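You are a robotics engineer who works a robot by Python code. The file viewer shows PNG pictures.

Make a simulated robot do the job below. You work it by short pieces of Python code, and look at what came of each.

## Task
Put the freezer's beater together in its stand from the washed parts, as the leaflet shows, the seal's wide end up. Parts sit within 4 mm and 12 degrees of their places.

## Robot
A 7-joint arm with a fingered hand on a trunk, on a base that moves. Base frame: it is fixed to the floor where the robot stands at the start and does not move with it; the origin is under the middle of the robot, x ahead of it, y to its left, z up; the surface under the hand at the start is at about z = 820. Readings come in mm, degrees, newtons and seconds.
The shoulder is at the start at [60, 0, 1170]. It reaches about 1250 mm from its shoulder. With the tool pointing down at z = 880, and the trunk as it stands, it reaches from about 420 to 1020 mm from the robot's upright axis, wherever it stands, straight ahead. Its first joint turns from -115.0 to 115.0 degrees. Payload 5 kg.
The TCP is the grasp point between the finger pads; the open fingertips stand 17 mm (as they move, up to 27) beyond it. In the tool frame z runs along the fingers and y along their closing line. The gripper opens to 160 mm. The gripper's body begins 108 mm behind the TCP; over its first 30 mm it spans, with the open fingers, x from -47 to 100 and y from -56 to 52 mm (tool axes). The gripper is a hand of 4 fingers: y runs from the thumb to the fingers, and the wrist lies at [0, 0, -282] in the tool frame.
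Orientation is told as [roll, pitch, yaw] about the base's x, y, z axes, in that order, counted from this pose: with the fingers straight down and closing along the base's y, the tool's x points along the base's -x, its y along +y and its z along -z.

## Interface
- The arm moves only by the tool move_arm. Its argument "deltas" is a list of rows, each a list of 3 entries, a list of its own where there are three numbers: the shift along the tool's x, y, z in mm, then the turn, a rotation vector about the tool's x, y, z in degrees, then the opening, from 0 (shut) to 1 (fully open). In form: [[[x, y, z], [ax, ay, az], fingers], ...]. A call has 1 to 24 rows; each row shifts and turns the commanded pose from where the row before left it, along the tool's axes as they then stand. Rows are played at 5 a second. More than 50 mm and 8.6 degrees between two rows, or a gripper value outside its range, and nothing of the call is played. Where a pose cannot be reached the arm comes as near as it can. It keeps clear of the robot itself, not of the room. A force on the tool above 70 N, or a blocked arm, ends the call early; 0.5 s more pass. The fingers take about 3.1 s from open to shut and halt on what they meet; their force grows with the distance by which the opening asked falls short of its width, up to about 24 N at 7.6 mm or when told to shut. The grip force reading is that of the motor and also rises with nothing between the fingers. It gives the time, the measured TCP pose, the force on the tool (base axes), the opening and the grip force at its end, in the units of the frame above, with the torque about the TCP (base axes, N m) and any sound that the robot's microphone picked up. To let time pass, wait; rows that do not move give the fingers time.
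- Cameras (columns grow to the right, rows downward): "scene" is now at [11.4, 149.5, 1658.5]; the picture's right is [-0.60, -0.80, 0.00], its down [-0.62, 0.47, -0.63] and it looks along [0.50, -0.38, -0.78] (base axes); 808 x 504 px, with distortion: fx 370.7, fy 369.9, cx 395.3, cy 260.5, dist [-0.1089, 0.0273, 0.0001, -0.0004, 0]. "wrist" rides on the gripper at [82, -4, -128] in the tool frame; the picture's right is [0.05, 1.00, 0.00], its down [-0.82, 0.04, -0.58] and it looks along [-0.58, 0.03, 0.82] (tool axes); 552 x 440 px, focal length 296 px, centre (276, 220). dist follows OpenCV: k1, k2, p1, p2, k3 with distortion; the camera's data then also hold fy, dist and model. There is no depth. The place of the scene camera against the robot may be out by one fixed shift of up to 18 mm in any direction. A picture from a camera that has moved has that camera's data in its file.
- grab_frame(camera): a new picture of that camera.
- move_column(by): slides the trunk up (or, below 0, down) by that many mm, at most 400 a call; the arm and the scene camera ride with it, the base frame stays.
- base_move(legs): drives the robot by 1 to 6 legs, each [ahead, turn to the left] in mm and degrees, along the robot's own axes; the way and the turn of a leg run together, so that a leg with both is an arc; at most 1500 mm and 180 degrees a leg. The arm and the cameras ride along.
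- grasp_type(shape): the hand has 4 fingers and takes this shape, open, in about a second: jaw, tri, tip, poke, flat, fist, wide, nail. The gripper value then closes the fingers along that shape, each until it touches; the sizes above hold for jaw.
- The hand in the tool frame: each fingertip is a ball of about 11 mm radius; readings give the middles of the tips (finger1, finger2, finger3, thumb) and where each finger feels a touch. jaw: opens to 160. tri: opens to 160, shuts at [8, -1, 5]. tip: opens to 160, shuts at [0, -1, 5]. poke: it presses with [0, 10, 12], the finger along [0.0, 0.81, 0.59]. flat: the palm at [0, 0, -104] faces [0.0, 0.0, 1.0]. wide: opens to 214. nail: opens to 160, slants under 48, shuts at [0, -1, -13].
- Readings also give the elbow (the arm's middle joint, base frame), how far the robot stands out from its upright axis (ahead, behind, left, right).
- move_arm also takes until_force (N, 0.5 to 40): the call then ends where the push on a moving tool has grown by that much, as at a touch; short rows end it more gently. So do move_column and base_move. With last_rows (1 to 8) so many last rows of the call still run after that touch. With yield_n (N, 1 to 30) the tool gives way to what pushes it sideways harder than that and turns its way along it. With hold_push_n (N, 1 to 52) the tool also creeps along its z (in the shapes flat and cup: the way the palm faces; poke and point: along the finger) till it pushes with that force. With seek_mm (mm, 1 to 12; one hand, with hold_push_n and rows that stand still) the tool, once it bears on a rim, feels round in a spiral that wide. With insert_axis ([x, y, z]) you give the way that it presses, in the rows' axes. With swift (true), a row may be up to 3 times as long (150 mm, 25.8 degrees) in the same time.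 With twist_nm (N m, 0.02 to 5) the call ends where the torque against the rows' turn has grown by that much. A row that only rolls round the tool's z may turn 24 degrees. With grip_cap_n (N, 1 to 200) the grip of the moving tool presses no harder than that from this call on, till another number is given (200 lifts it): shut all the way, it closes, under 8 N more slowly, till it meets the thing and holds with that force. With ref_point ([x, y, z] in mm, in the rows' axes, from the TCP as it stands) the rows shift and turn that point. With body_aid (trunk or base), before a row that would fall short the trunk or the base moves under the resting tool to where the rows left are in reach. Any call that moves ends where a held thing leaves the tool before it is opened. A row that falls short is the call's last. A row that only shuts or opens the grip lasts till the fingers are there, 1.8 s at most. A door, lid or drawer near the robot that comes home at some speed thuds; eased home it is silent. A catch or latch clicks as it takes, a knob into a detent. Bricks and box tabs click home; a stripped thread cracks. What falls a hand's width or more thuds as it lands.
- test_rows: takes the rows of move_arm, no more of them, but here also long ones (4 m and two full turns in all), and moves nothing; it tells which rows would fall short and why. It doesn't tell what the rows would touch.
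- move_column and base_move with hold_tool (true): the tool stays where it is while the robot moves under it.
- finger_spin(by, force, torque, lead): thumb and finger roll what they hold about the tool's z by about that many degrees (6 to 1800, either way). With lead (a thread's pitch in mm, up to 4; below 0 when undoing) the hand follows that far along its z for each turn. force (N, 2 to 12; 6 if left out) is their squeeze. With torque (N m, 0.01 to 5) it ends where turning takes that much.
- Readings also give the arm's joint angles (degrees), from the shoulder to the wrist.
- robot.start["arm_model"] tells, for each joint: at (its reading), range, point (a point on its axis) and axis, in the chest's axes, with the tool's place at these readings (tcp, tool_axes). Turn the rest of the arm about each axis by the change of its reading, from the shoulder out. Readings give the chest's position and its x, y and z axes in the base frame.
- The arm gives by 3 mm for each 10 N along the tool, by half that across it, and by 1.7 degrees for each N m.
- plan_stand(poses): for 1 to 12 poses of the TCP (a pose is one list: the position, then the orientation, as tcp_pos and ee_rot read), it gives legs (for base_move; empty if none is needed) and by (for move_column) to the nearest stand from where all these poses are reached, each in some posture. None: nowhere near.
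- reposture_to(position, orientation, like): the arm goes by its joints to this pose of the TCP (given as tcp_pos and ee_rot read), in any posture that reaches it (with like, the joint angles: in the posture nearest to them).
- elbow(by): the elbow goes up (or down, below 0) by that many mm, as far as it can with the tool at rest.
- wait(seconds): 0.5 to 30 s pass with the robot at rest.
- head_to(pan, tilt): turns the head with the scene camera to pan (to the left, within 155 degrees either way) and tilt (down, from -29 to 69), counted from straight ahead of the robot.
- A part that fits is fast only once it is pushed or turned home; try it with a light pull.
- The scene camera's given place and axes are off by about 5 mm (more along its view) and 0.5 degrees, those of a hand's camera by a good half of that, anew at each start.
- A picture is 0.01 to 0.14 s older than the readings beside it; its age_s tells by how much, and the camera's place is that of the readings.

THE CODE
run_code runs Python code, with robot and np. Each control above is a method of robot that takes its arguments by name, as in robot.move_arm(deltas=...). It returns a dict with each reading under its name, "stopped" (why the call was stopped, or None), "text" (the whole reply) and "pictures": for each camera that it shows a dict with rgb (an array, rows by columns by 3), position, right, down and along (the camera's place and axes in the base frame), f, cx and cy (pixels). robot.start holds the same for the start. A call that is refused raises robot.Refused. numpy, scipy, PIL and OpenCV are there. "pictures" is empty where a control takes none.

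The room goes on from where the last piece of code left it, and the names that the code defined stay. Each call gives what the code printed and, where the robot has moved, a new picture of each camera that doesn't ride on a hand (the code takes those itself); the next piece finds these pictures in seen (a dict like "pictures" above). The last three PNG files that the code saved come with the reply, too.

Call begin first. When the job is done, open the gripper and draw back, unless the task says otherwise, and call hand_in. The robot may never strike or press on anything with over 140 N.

Request:
begin()

```text
The code runs in /workdir/runs/start0.
t: 0.0
tcp_pos: [677.5, -51.8, 1099.0]
ee_rot: [0.0, 0.0, -0.1]
contact_force: [-0.2, -0.1, 0.5]
ft_torque: [-0.01, -0.01, -0.02]
finger_gap: 160.1
grip_force: 0.1
shape: jaw
fingertips: [[30.8, 90.3, 6.7], [0.2, 89.8, 7.3], [-29.5, 90.0, 7.4], [0.4, -92.2, 4.3]]
joint angles: [23.7, 22.9, 23.6, 104.9, -11.0, 54.5, -85.3]
elbow: [278.4, -77.8, 1615.1]
trunk travel left (down, up): [-525.0, 465.0]
robot x, y, heading: [1.2, 2.9, 0.0]
stands out: [733.0, 310.0, 350.0, 350.0]
chest position: [0.2, 0.0, 1169.5]
chest axes: [[1.0, 0.0, -0.0001], [0.0, 1.0, 0.0], [0.0001, 0.0, 1.0]]
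head pan, tilt: [-37.0, 51.3]
at 0 s; pictures: scene
```

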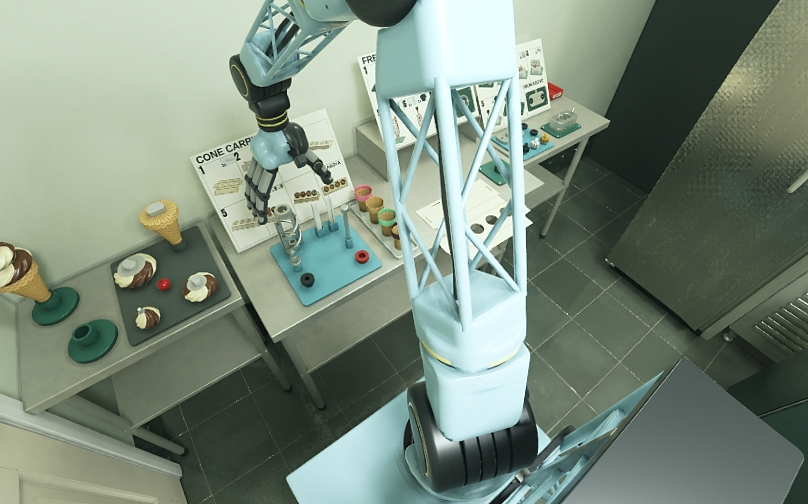

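```python
from PIL import Image
import cv2
print(robot.start.keys())
print(robot.start['arm_model'])
def save(p,name,scale=1,box=None):
    im=Image.fromarray(p['rgb'] if isinstance(p,dict) else p)
    if box: im=im.crop(box)
    if scale!=1: im=im.resize((int(im.width*scale),int(im.height*scale)),Image.LANCZOS)
    im.save(name)
s=robot.grab_frame(camera='scene')
w=robot.grab_frame(camera='wrist')
print(w.keys()); print({k:v for k,v in w['pictures']['wrist'].items() if k!='rgb'})
print({k:v for k,v in s['pictures']['scene'].items() if k!='rgb'})
save(s['pictures']['scene'],'s.png',4,(180,80,440,320))
save(w['pictures']['wrist'],'w.png',2)
```

```text
dict_keys(['stopped', 'text', 't', 'tcp_pos', 'ee_rot', 'contact_force', 'ft_torque', 'finger_gap', 'grip_force', 'shape', 'fingertips', 'joint angles', 'elbow', 'trunk travel left (down, up)', 'robot x, y, heading', 'stands out', 'chest position', 'chest axes', 'head pan, tilt', 'pictures', 'arm_model'])
{'at': [23.67, 22.86, 23.61, 104.88, -10.96, 54.5, -85.32], 'range': [[-112.0, 112.0], [-18.0, 155.0], [-147.0, 147.0], [2.0, 147.0], [-164.0, 164.0], [-115.0, 115.0], [-172.0, 172.0]], 'point': [[59.9, 0.0, -99.9], [59.9, 0.0, 0.1], [113.2, -23.4, 138.1], [277.8, -76.7, 444.7], [422.7, -73.0, 393.6], [676.9, -52.0, 211.7], [677.0, -52.0, 141.7]], 'axis': [[0.0001, 0.0, -1.0], [0.4015, 0.9158, 0.0001], [0.3557, -0.156, 0.9215], [0.0298, 0.9874, 0.1556], [0.8115, 0.067, -0.5805], [-0.0817, 0.9967, 0.0008], [0.0002, 0.0008, -1.0]], 'slides': [False, False, False, False, False, False, False], 'tcp': [677.0, -51.8, -70.0], 'tool_axes': [[-1.0, -0.0001, -0.0002], [-0.0001, 1.0, 0.0008], [0.0002, 0.0008, -1.0]]}
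dict_keys(['stopped', 'text', 'taken', 'pictures'])
{'position': array([ 595.4,  -55.4, 1227.5]), 'right': array([-0.0511,  0.9987,  0.0021]), 'down': array([0.8155, 0.0405, 0.5774]), 'along': array([ 0.5765,  0.0311, -0.8164]), 'f': 295.6, 'cx': 276.0, 'cy': 220.0, 'age_s': 0.113}
{'position': array([  11.4,  149.5, 1658.5]), 'right': array([-6.023e-01, -7.983e-01,  1.000e-04]), 'down': array([-0.623 ,  0.47  , -0.6253]), 'along': array([ 0.4991, -0.3767, -0.7804]), 'f': 370.7, 'cx': 395.3, 'cy': 260.5, 'fy': 369.9, 'dist': array([-1.089e-01,  2.730e-02,  1.000e-04, -4.000e-04,  0.000e+00]), 'model': 'radial', 'age_s': 0.099}
at 0 s; pictures: s.png, w.png
```

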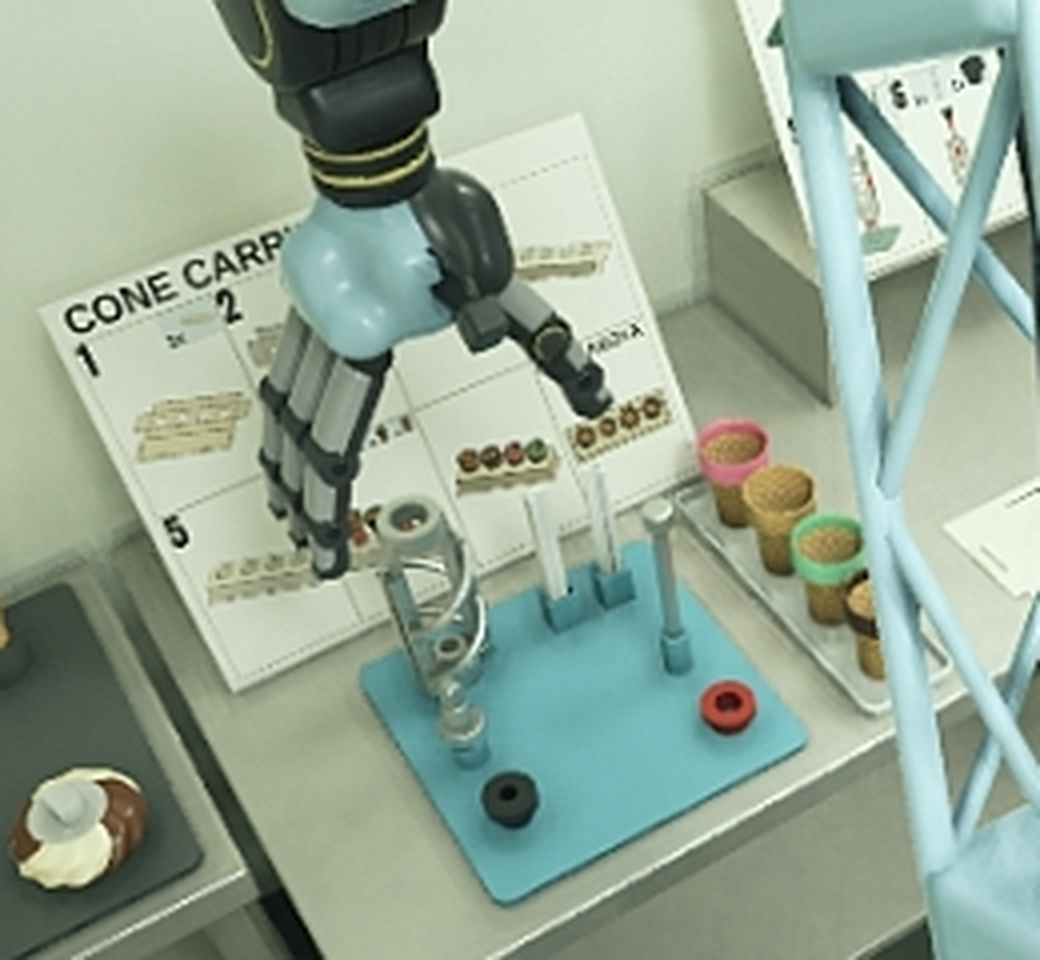

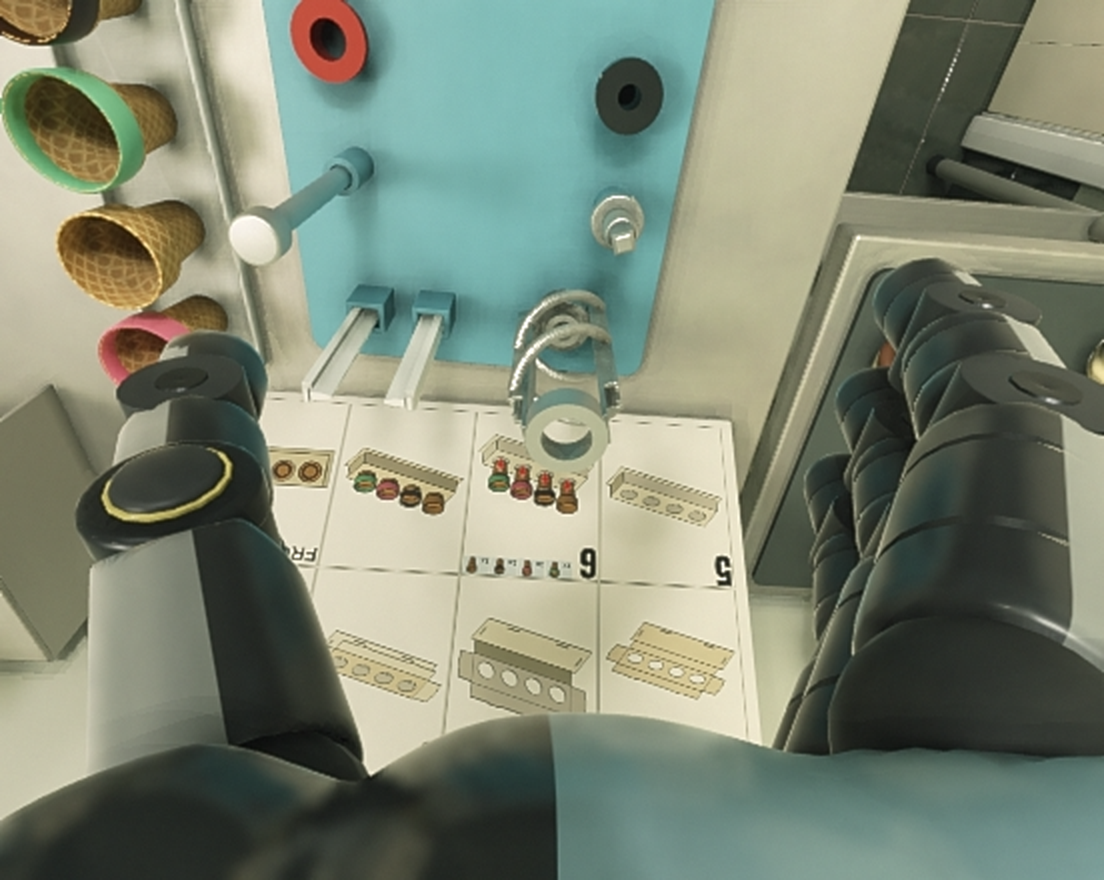

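```python
from scipy.spatial.transform import Rotation as Rot
R0=np.diag([-1.,1,-1])
def Rof(e): return Rot.from_euler('xyz',e,degrees=True).as_matrix()@R0
def eul(R): return Rot.from_matrix(R@R0.T).as_euler('xyz',degrees=True)
S={'r':robot.start,'g':1.0}
def show(r):
    print({k:(np.round(r[k],2).tolist() if not isinstance(r[k],str) else r[k]) for k in ['t','tcp_pos','ee_rot','contact_force','ft_torque','finger_gap','grip_force','joint angles'] if k in r},'STOP:',r.get('stopped'))
def upd(r):
    if 'tcp_pos' in r: S['r']=r
    return r
def pose():
    return np.array(S['r']['tcp_pos'],float),Rof(S['r']['ee_rot'])
def rows_to(p1,R1,g=None,step=40,astep=7.5,p0=None,Rs=None,nmin=1):
    if p0 is None: p0,Rs=pose()
    p1=np.array(p1,float)
    if g is None: g=S['g']
    rv=Rot.from_matrix(Rs.T@R1).as_rotvec()
    n=int(max(nmin,np.ceil(np.linalg.norm(p1-p0)/step),np.ceil(np.degrees(np.linalg.norm(rv))/astep)))
    rows=[];R=Rs.copy()
    for i in range(n):
        d=R.T@((p1-p0)/n)
        rows.append([d.tolist(),np.degrees(rv/n).tolist(),float(g)])
        R=R@Rot.from_rotvec(rv/n).as_matrix()
    return rows
def goto(p,R=None,g=None,step=40,astep=7.5,quiet=False,**kw):
    if R is None: R=pose()[1]
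    R=np.array(R,float)
    if R.shape==(3,): R=Rof(R)
    if g is not None: S['g']=g
    rows=rows_to(p,R,g,step,astep)
    for i in range(0,len(rows),24):
        r=upd(robot.move_arm(deltas=rows[i:i+24],**kw))
        if r['stopped']: break
    if not quiet: show(r)
    return r
def test(p,R,step=40):
    R=np.array(R,float)
    if R.shape==(3,): R=Rof(R)
    rows=rows_to(p,R,None,step)
    if len(rows)>24: rows=rows_to(p,R,None,200,20)
    return robot.test_rows(deltas=rows)['text']
PICS={}
def wpic(name,scale=2,rot=True):
    w=robot.grab_frame(camera='wrist')['pictures']['wrist']
    w['tcp']=pose()
    PICS[name]=w
    im=w['rgb']
    if rot: im=im[::-1,::-1]
    save(np.ascontiguousarray(im),name+'.png',scale)
    return w
def spic(name,scale=1,box=None):
    w=robot.grab_frame(camera='scene')['pictures']['scene']
    PICS[name]=w
    save(w,name+'.png',scale,box)
    return w
PICS['w0']=w['pictures']['wrist']; PICS['s0']=s['pictures']['scene']
print(test([620,-560,1230],[0,-15,0]))
r=goto([620,-60,1200],[0,0,0])
r=goto([620,-560,1230],[0,-15,0])
print(r['text'])
wpic('w1')
```

```text
every row is in reach
fingertips at the last pose, as now bent (base frame): [[593.0, -470.0, 1216.0], [622.0, -470.0, 1224.0], [651.0, -470.0, 1232.0], [622.0, -652.0, 1227.0]]
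{'t': 1.1, 'tcp_pos': [623.3, -60.4, 1201.9], 'ee_rot': [-0.1, -0.2, 0.0], 'contact_force': [0.1, 0.0, 0.0], 'ft_torque': [0.01, 0.07, 0.0], 'finger_gap': 160.1, 'grip_force': 0.0, 'joint angles': [27.9, 11.4, 24.8, 106.4, -5.2, 63.2, -91.2]} STOP: None
{'t': 4.2, 'tcp_pos': [617.0, -558.9, 1225.8], 'ee_rot': [0.4, -14.9, 0.2], 'contact_force': [-0.7, -0.3, 0.1], 'ft_torque': [0.01, 0.02, 0.0], 'finger_gap': 160.1, 'grip_force': 0.0, 'joint angles': [58.0, 30.4, 13.7, 75.9, 4.6, 64.5, -138.6]} STOP: None
t: 4.2
tcp_pos: [617.0, -558.9, 1225.8]
ee_rot: [0.4, -14.9, 0.2]
contact_force: [-0.7, -0.3, 0.1]
ft_torque: [0.01, 0.02, 0.0]
finger_gap: 160.1
grip_force: 0.0
shape: jaw
fingertips: [[30.0, 89.5, 6.3], [0.3, 89.3, 6.2], [-30.3, 90.2, 6.1], [0.4, -92.2, 4.3]]
joint angles: [58.0, 30.4, 13.7, 75.9, 4.6, 64.5, -138.6]
elbow: [222.9, -238.4, 1578.3]
joints allow a turn about the tool's z of: [340.0, -70.0]
trunk travel left (down, up): [-525.0, 465.0]
robot x, y, heading: [1.2, 2.9, 0.0]
stands out: [661.0, 310.0, 350.0, 667.0]
chest position: [0.1, -1.2, 1169.7]
chest axes: [[1.0, 0.0001, 0.0], [-0.0001, 1.0, -0.0001], [0.0, 0.0001, 1.0]]
head pan, tilt: [-37.0, 51.3]
at 4 s; pictures: scene, w1.png
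```

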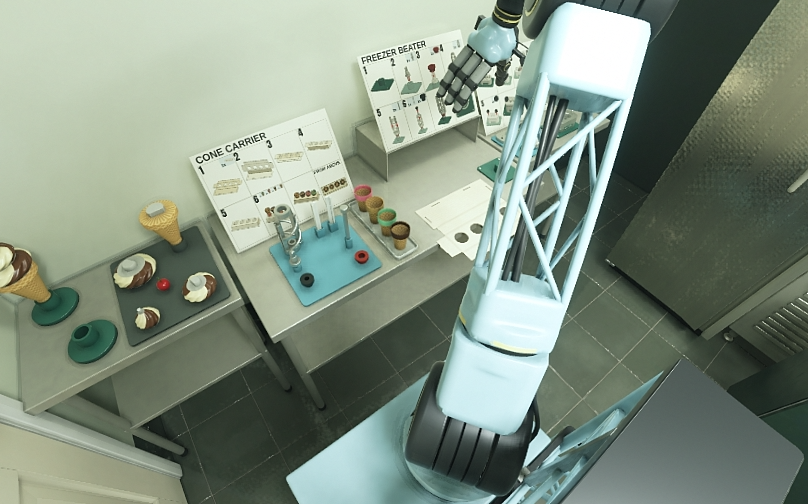

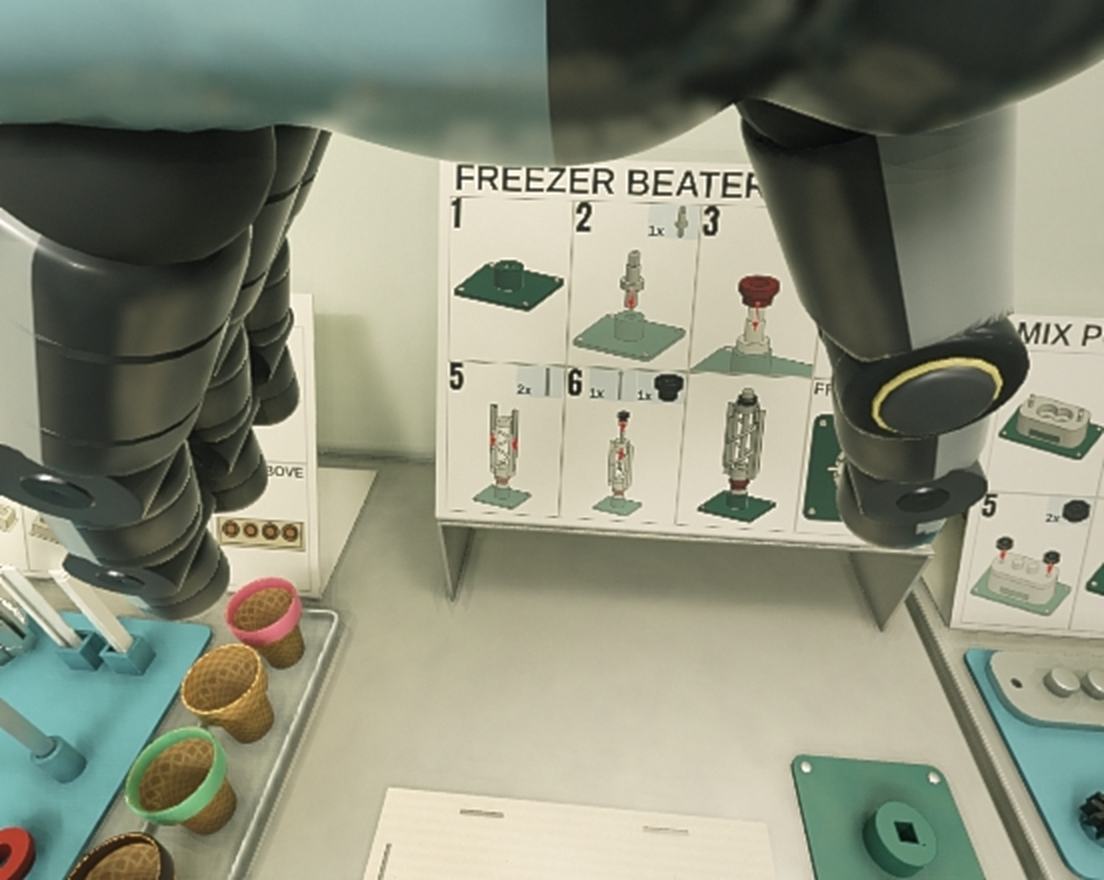

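```python
PICS['s1']=seen['scene']
def ray(p,u,v):
    if 'dist' in p:
        K=np.array([[p['f'],0,p['cx']],[0,p.get('fy',p['f']),p['cy']],[0,0,1]])
        x,y=cv2.undistortPoints(np.array([[[u,v]]],float),K,np.array(p['dist']))[0,0]
    else: x,y=(u-p['cx'])/p['f'],(v-p['cy'])/p['f']
    d=np.array(p['along'])+x*np.array(p['right'])+y*np.array(p['down'])
    return np.array(p['position'],float),d/np.linalg.norm(d)
def un(u,v,scale=2): # from rotated, scaled picture to raw px
    return 551-((u+.5)/scale-.5),439-((v+.5)/scale-.5)
def rayw(name,u,v,scale=2): return ray(PICS[name],*un(u,v,scale))
def tri(*rs):
    A=np.zeros((3,3));b=np.zeros(3)
    for o,d in rs:
        M=np.eye(3)-np.outer(d,d);A+=M;b+=M@o
    x=np.linalg.solve(A,b)
    return x.round(1),[round(float(np.linalg.norm(np.cross(x-o,d))),1) for o,d in rs]
def onz(r,z):
    o,d=r; return (o+d*(z-o[2])/d[2]).round(1)
def proj(p,X):
    X=np.atleast_2d(np.array(X,float))-np.array(p['position'])
    z=X@np.array(p['along']);x=X@np.array(p['right'])/z;y=X@np.array(p['down'])/z
    if 'dist' in p:
        k=p['dist'];r2=x*x+y*y;f=1+k[0]*r2+k[1]*r2*r2
        x,y=x*f+2*k[2]*x*y+k[3]*(r2+2*x*x),y*f+k[2]*(r2+2*y*y)+2*k[3]*x*y
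    return np.c_[p['cx']+p['f']*x,p['cy']+p.get('fy',p['f'])*y]
print(tri(rayw('w1',441,162),ray(PICS['s1'],358,57)))
print(tri(rayw('w1',437,519),ray(PICS['s1'],387,152)))
print(onz(rayw('w1',930,552),900),onz(rayw('w1',905,832),850))
```

```text
(array([ 993.3, -452. , 1200.6]), [2.8, 2.8])
(array([ 848.5, -448.2,  944.1]), [0.4, 0.4])
[ 876.5 -897.8  900. ] [ 660.7 -808.9  850. ]
at 4 s; pictures: none, as the robot has not moved
```

```python
upd(robot.grasp_type(shape='wide'))
print(test([815,-640,1175],[0,-35,0]))
r=goto([815,-640,1175],[0,-35,0],until_force=15) if False else goto([815,-640,1175],[0,-35,0],step=25,astep=4)
upd(robot.wait(seconds=0.6))
wpic('w2',3)
```

```text
every row is in reach
fingertips at the last pose, as now bent (base frame): [[784.0, -523.0, 1168.0], [809.0, -523.0, 1186.0], [833.0, -524.0, 1203.0], [806.0, -759.0, 1189.0]]
{'t': 7.4, 'tcp_pos': [814.4, -639.1, 1176.5], 'ee_rot': [0.0, -34.6, -0.2], 'contact_force': [0.0, -0.1, 0.2], 'ft_torque': [0.01, -0.02, 0.0], 'finger_gap': 214.1, 'grip_force': 0.0, 'joint angles': [55.3, 51.6, 19.6, 50.5, 10.9, 55.1, -140.4]} STOP: None
at 8 s; pictures: scene, w2.png
```

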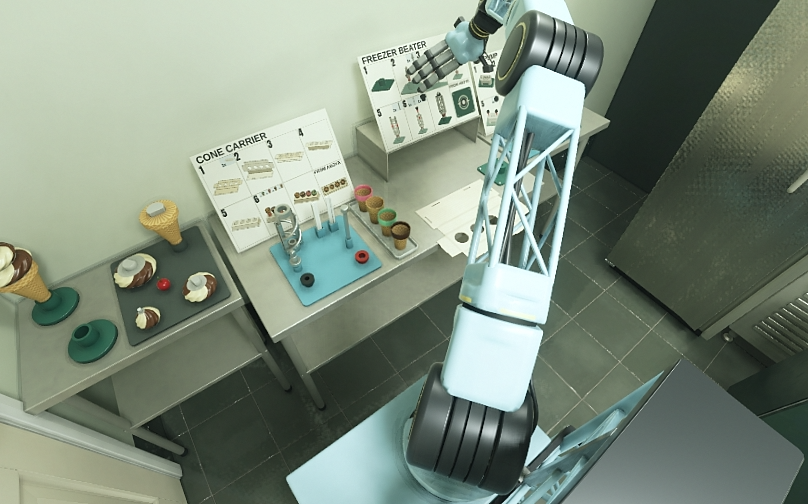

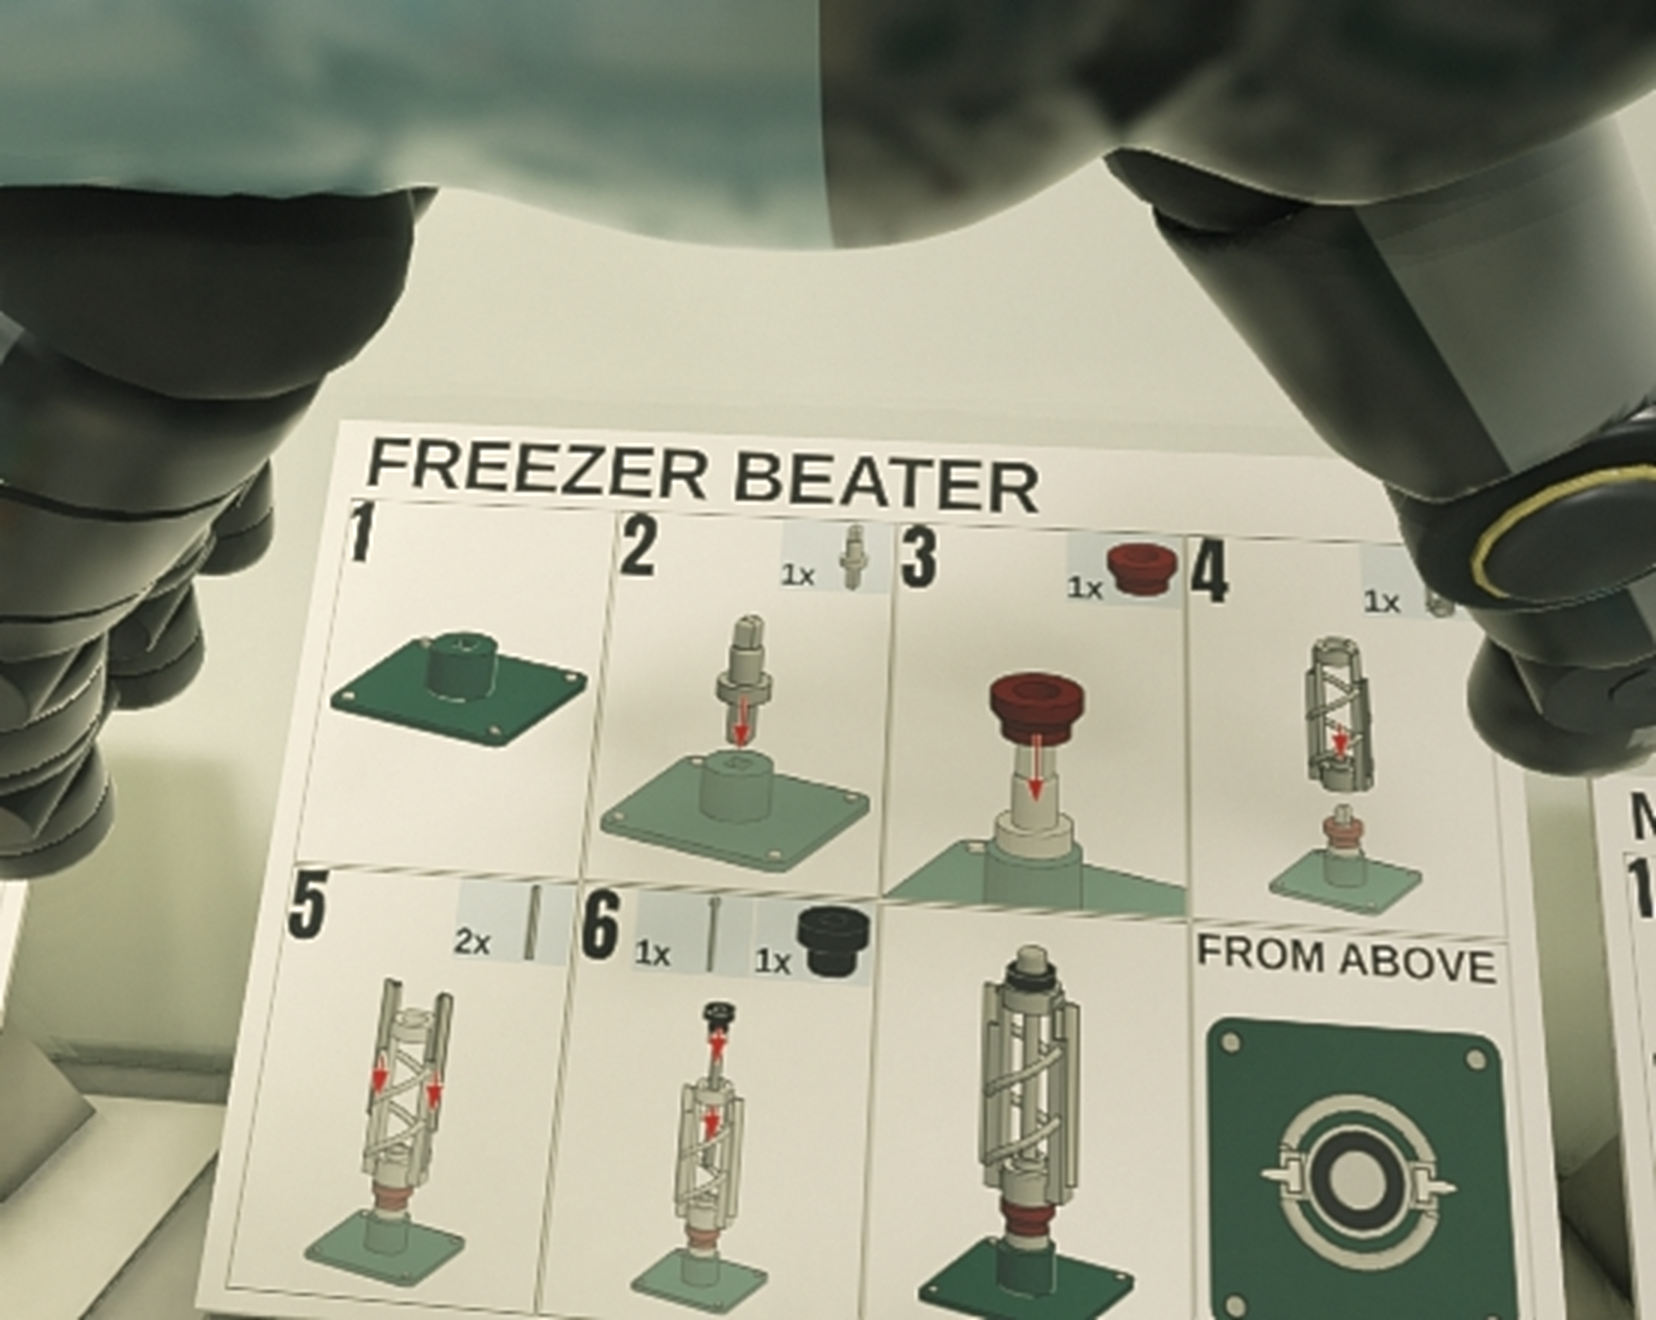

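```python
r=goto([815,-640,1075],[0,-25,0],step=25,astep=4)
upd(robot.wait(seconds=0.6))
w=wpic('w3',3)
im=np.ascontiguousarray(w['rgb'][::-1,::-1])
save(im,'w3a.png',5,(60,170,340,440))
save(im,'w3b.png',5,(270,170,550,440))
```

```text
{'t': 9.4, 'tcp_pos': [815.2, -643.0, 1074.4], 'ee_rot': [-0.2, -25.5, 0.1], 'contact_force': [-0.6, 0.3, -0.4], 'ft_torque': [0.01, -0.02, 0.02], 'finger_gap': 214.1, 'grip_force': 0.0, 'joint angles': [51.1, 58.1, 15.1, 46.8, 5.6, 57.5, -137.4]} STOP: None
at 10 s; pictures: scene, w3.png, w3a.png, w3b.png
```

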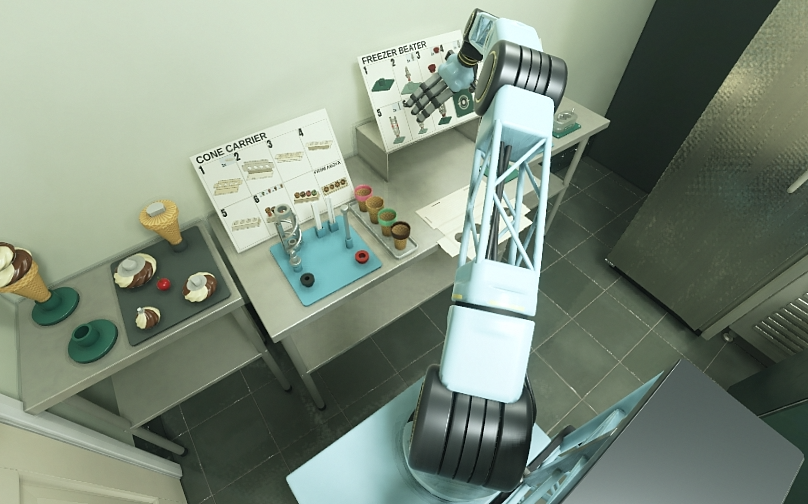

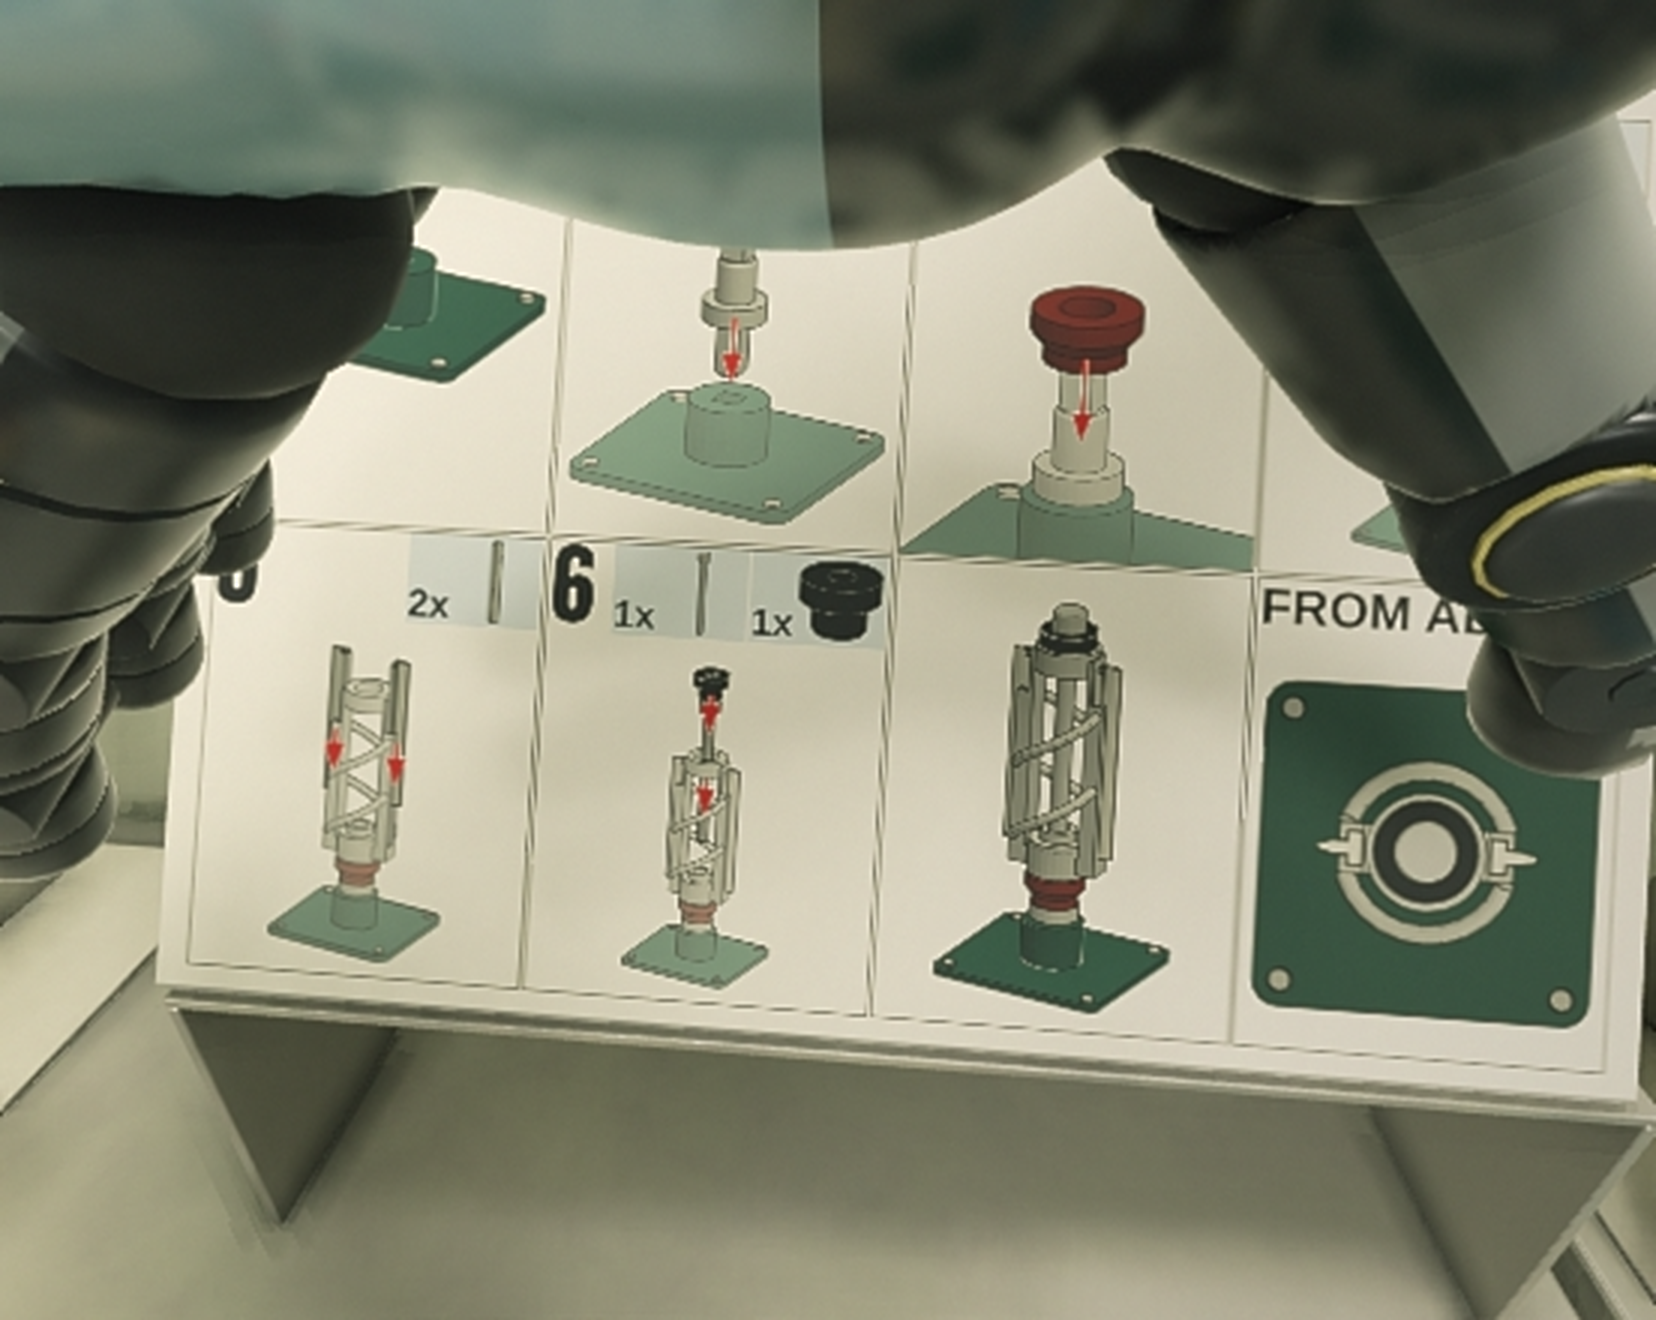

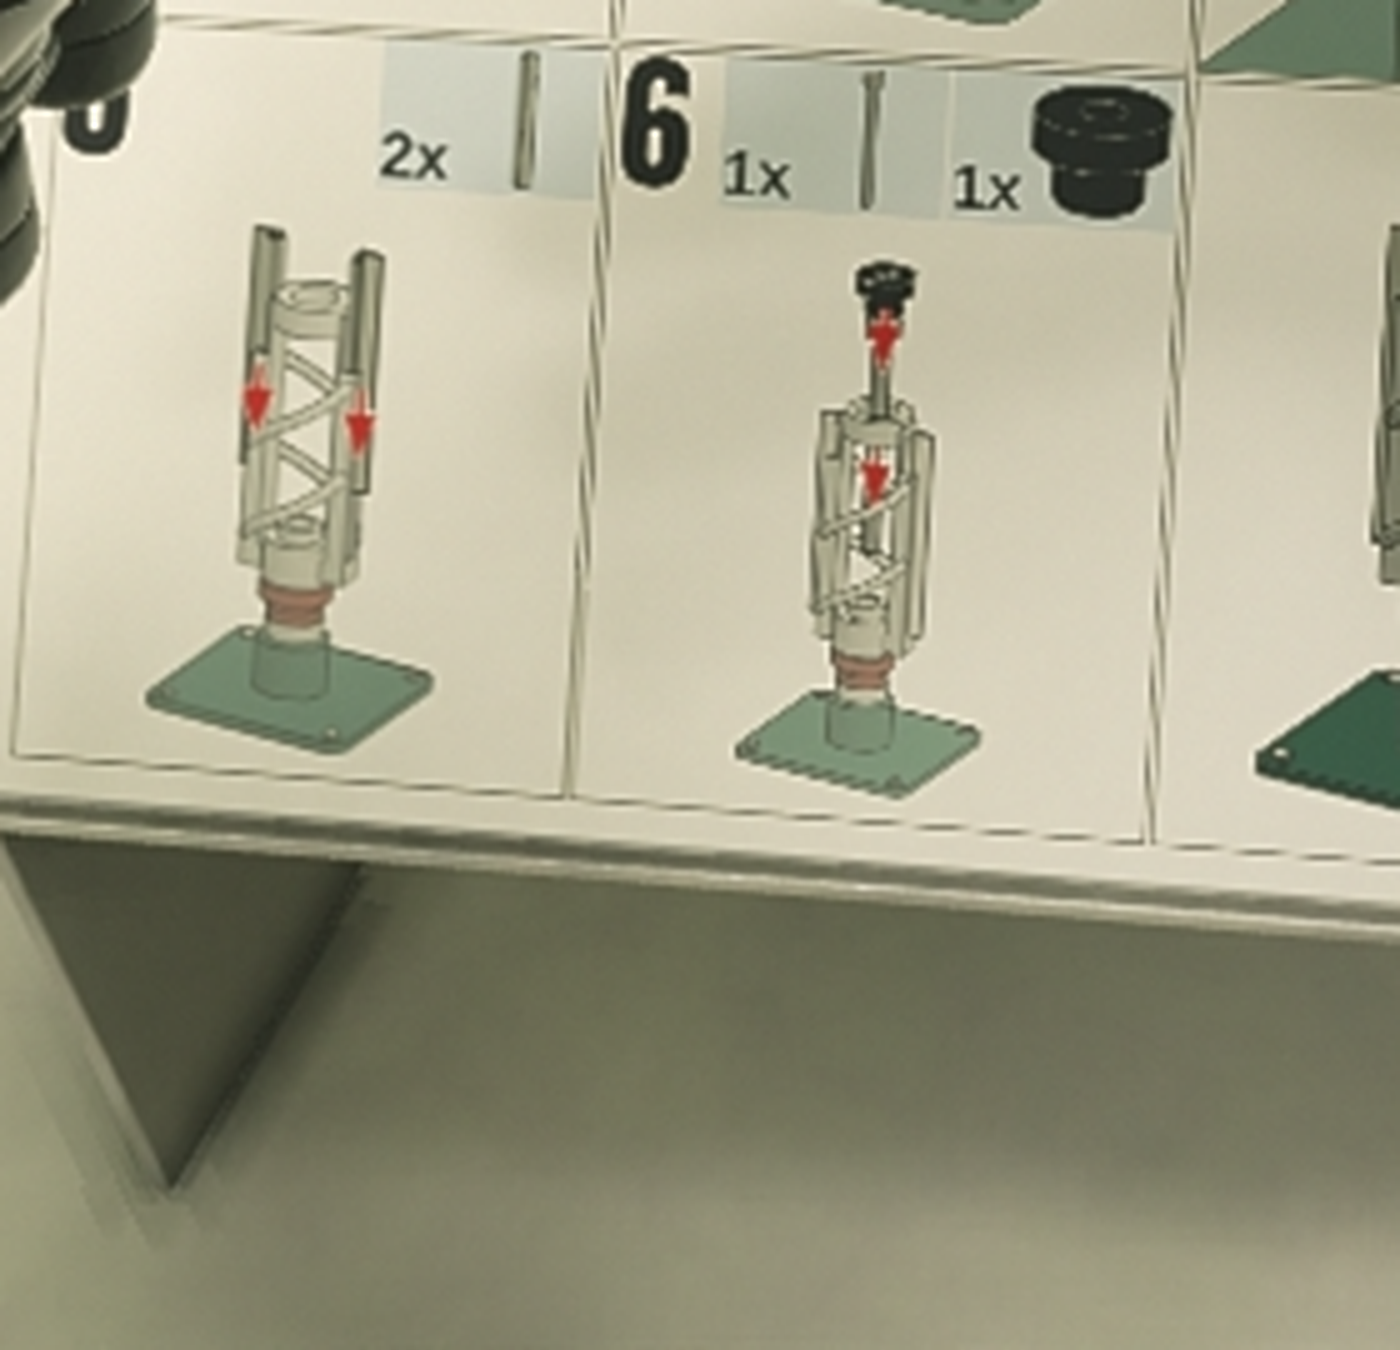

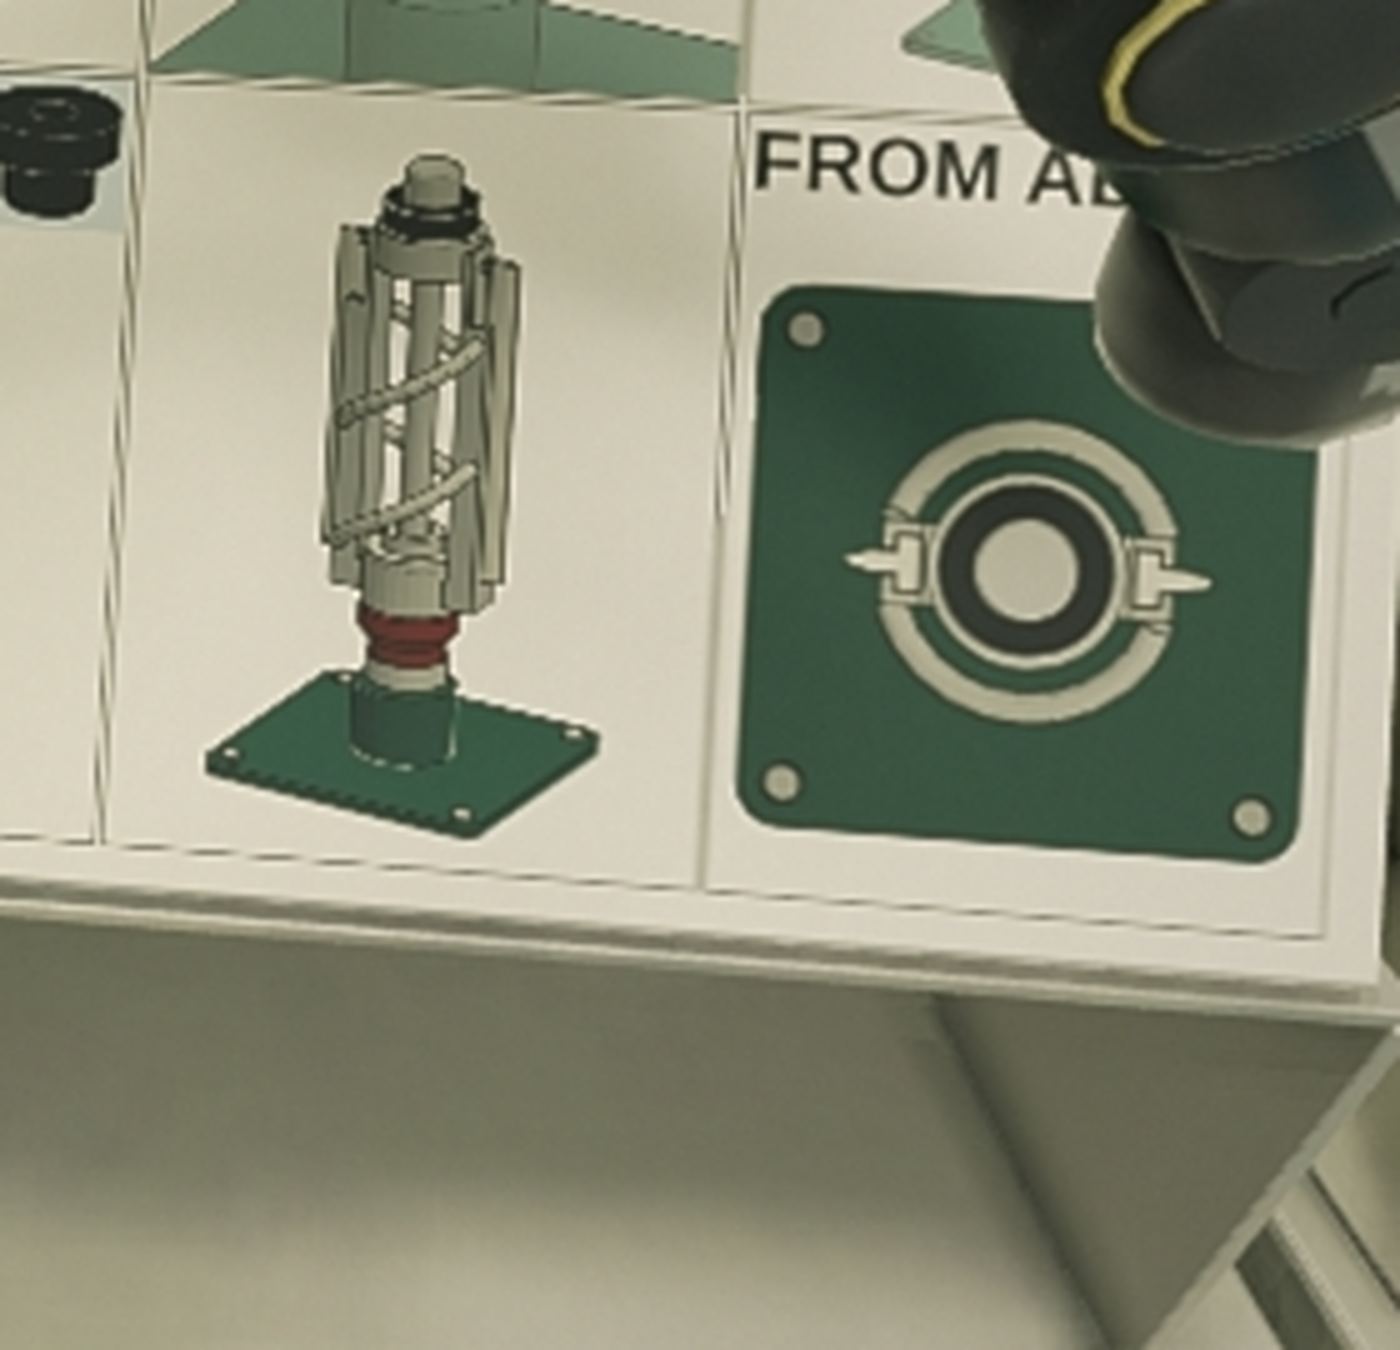

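```python
r=goto([700,-660,1130],[0,-15,0],step=30)
r=goto([560,-700,1080],[0,0,-20],step=30)
upd(robot.wait(seconds=0.6))
wpic('w4',2)
for uv in [(273,342),(440,242),(610,124),(322,408),(543,237),(605,262),(700,338),(287,482),(290,388)]:
    print(uv,onz(ray(PICS['s1'],*uv),820),onz(ray(PICS['s1'],*uv),0))
upd(robot.head_to(pan=-110,tilt=55)); spic('s2')
upd(robot.head_to(pan=140,tilt=55)); spic('s3')
upd(robot.head_to(pan=-10,tilt=60))
```

```text
{'t': 11.4, 'tcp_pos': [700.0, -660.9, 1133.3], 'ee_rot': [0.2, -14.9, -0.1], 'contact_force': [-0.2, 0.0, -0.1], 'ft_torque': [0.05, 0.02, 0.0], 'finger_gap': 214.1, 'grip_force': 0.0, 'joint angles': [54.6, 50.3, 12.2, 52.1, 1.8, 68.1, -138.0]} STOP: None
{'t': 13.0, 'tcp_pos': [561.6, -698.8, 1077.9], 'ee_rot': [0.2, 0.1, -20.0], 'contact_force': [-0.1, 0.9, 0.0], 'ft_torque': [-0.03, 0.0, -0.02], 'finger_gap': 214.1, 'grip_force': 0.1, 'joint angles': [55.8, 49.5, 3.0, 58.4, -2.3, 72.2, -123.3]} STOP: None
(273, 342) [522.9 146.2 820. ] [1023.2  143.     0. ]
(440, 242) [ 523.5 -406.5  820. ] [1024.3 -950.2    0. ]
(610, 124) [  594.3 -1482.6   820. ] [ 1164.5 -3078.8     0. ]
(322, 408) [308.6 130.  820. ] [599.3 111.    0. ]
(543, 237) [ 345.6 -678.9  820. ] [  672.4 -1489.      0. ]
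(605, 262) [ 164.9 -752.8  820. ] [  315.1 -1635.2    -0. ]
(700, 338) [-148.6 -740.6  820. ] [ -305.  -1611.1     0. ]
(287, 482) [220.4 265.9 820. ] [424.8 379.6   0. ]
(290, 388) [392.2 166.6 820. ] [764.7 183.3   0. ]
at 22 s; pictures: scene, w4.png, s2.png, s3.png
```

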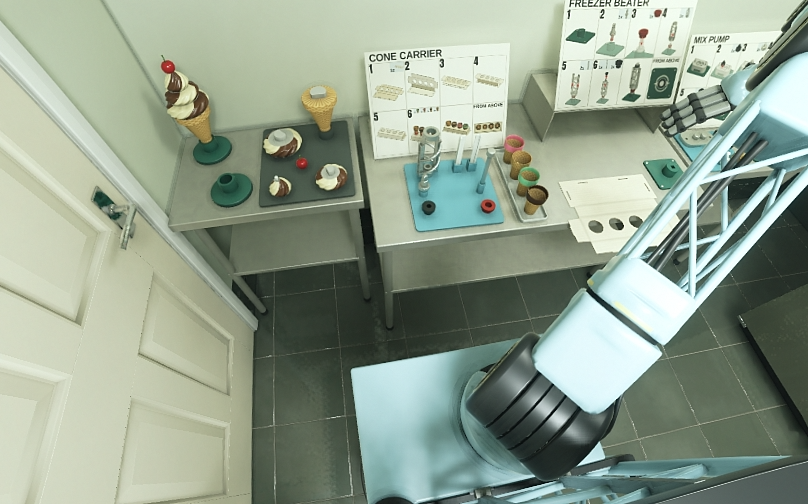

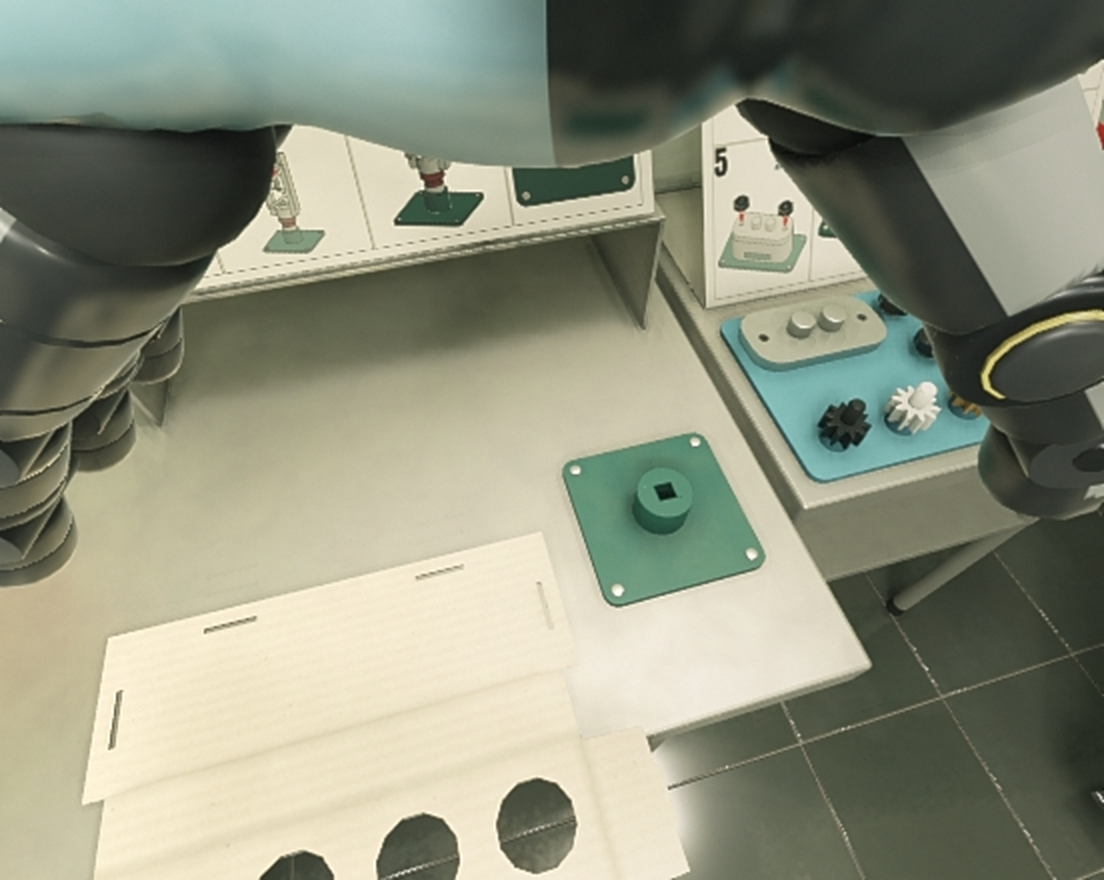

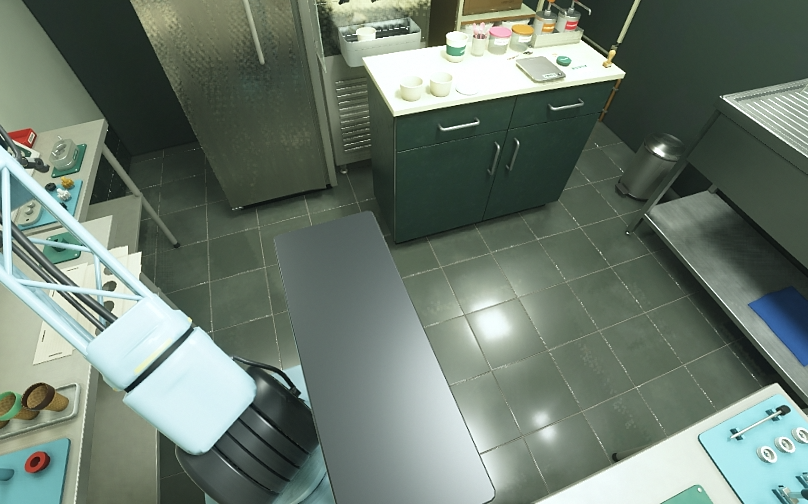

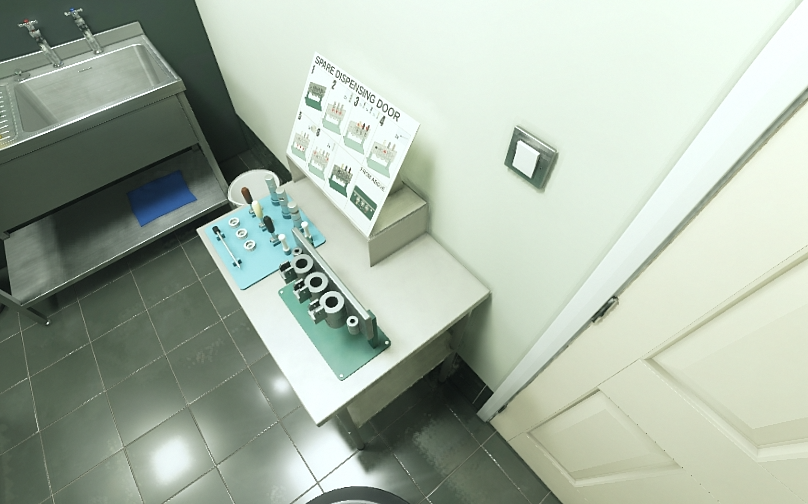

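```python
PICS['s4']=seen['scene']
print('back table',onz(ray(PICS['s3'],318,425),820),onz(ray(PICS['s3'],197,231),820),onz(ray(PICS['s3'],491,292),820),'leg',onz(ray(PICS['s3'],362,449),0))
print('cabinet',onz(ray(PICS['s2'],395,243),0),onz(ray(PICS['s2'],558,200),0),'fridge',onz(ray(PICS['s2'],235,210),0))
print('leg',onz(ray(PICS['s4'],391,328),0),'base corner',[onz(ray(PICS['s4'],351,368),z) for z in (200,300,400)])
print('door',onz(ray(PICS['s4'],255,330),0),onz(ray(PICS['s4'],252,500),0))
print(tri(rayw('w4',665,491),rayw('w1',905,832)))
print(robot.plan_stand(poses=[[[660,-809,1100],[0,0,0]],[[660,-809,880],[0,0,0]],[[760,-30,1100],[0,0,0]],[[600,0,850],[0,0,0]]])['text'])
```

```text
back table [-347.8  229.1  820. ] [-1035.9   244.2   820. ] [-333.7  757.8  820. ] leg [-373.8  288.1    0. ]
cabinet [ -523.8 -1073.2     0. ] [-1608.5 -1046.1     0. ] fridge [  312.6 -1654.8     0. ]
leg [597.8 107.1   0. ] base corner [array([391.8, 298.2, 200. ]), array([365.8, 290.7, 300. ]), array([339.9, 283.2, 400. ])]
door [694.6 740.    0. ] [-14.  761.7   0. ]
(array([ 665.4, -816.4,  833.1]), [1.2, 1.2])
Traceback (most recent call last):
  File "code7", line 8, in <module>
    print(robot.plan_stand(poses=[[[660,-809,1100],[0,0,0]],[[660,-809,880],[0,0,0]],[[760,-30,1100],[0,0,0]],[[600,0,850],[0,0,0]]])['text'])
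          ~~~~~~~~~~~~~~~~^^^^^^^^^^^^^^^^^^^^^^^^^^^^^^^^^^^^^^^^^^^^^^^^^^^^^^^^^^^^^^^^^^^^^^^^^^^^^^^^^^^^^^^^^^^^^^^^^^^^^^^^^^^
Refused: a pose must be a list of 6 entries
at 22 s; pictures: none, as the robot has not moved
```

```python
upd(robot.grasp_type(shape='jaw'))
r=goto([520,-500,1230],[0,0,-10])
r=goto([480,-50,1250],[0,0,0])
r=upd(robot.base_move(legs=[[0,-58],[130,-10]])); show(r); print(r['robot x, y, heading'],r['stands out'])
```

```text
{'t': 24.8, 'tcp_pos': [519.0, -501.0, 1230.1], 'ee_rot': [-0.3, -0.2, -10.2], 'contact_force': [0.2, 0.2, 0.3], 'ft_torque': [0.03, 0.0, -0.03], 'finger_gap': 159.3, 'grip_force': 0.1, 'joint angles': [52.3, 21.9, 6.7, 86.6, -2.8, 71.2, -125.0]} STOP: None
{'t': 27.6, 'tcp_pos': [478.3, -47.6, 1252.6], 'ee_rot': [-0.1, -0.3, 0.0], 'contact_force': [0.0, 0.1, -0.2], 'ft_torque': [0.03, -0.03, 0.02], 'finger_gap': 159.3, 'grip_force': 0.1, 'joint angles': [30.6, -8.2, 21.7, 120.1, 3.1, 67.2, -100.2]} STOP: None
{'t': 32.0, 'tcp_pos': [187.6, -579.9, 1251.2], 'ee_rot': [0.2, 0.0, -68.5], 'contact_force': [-0.2, 1.1, -0.6], 'ft_torque': [-0.01, 0.01, 0.02], 'finger_gap': 159.3, 'grip_force': 0.0, 'joint angles': [30.5, -7.9, 21.5, 119.9, 3.3, 67.5, -100.4]} STOP: None
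[59.1, -119.8, -68.6] [533.0, 310.0, 350.0, 350.0]
at 32 s; pictures: scene
```

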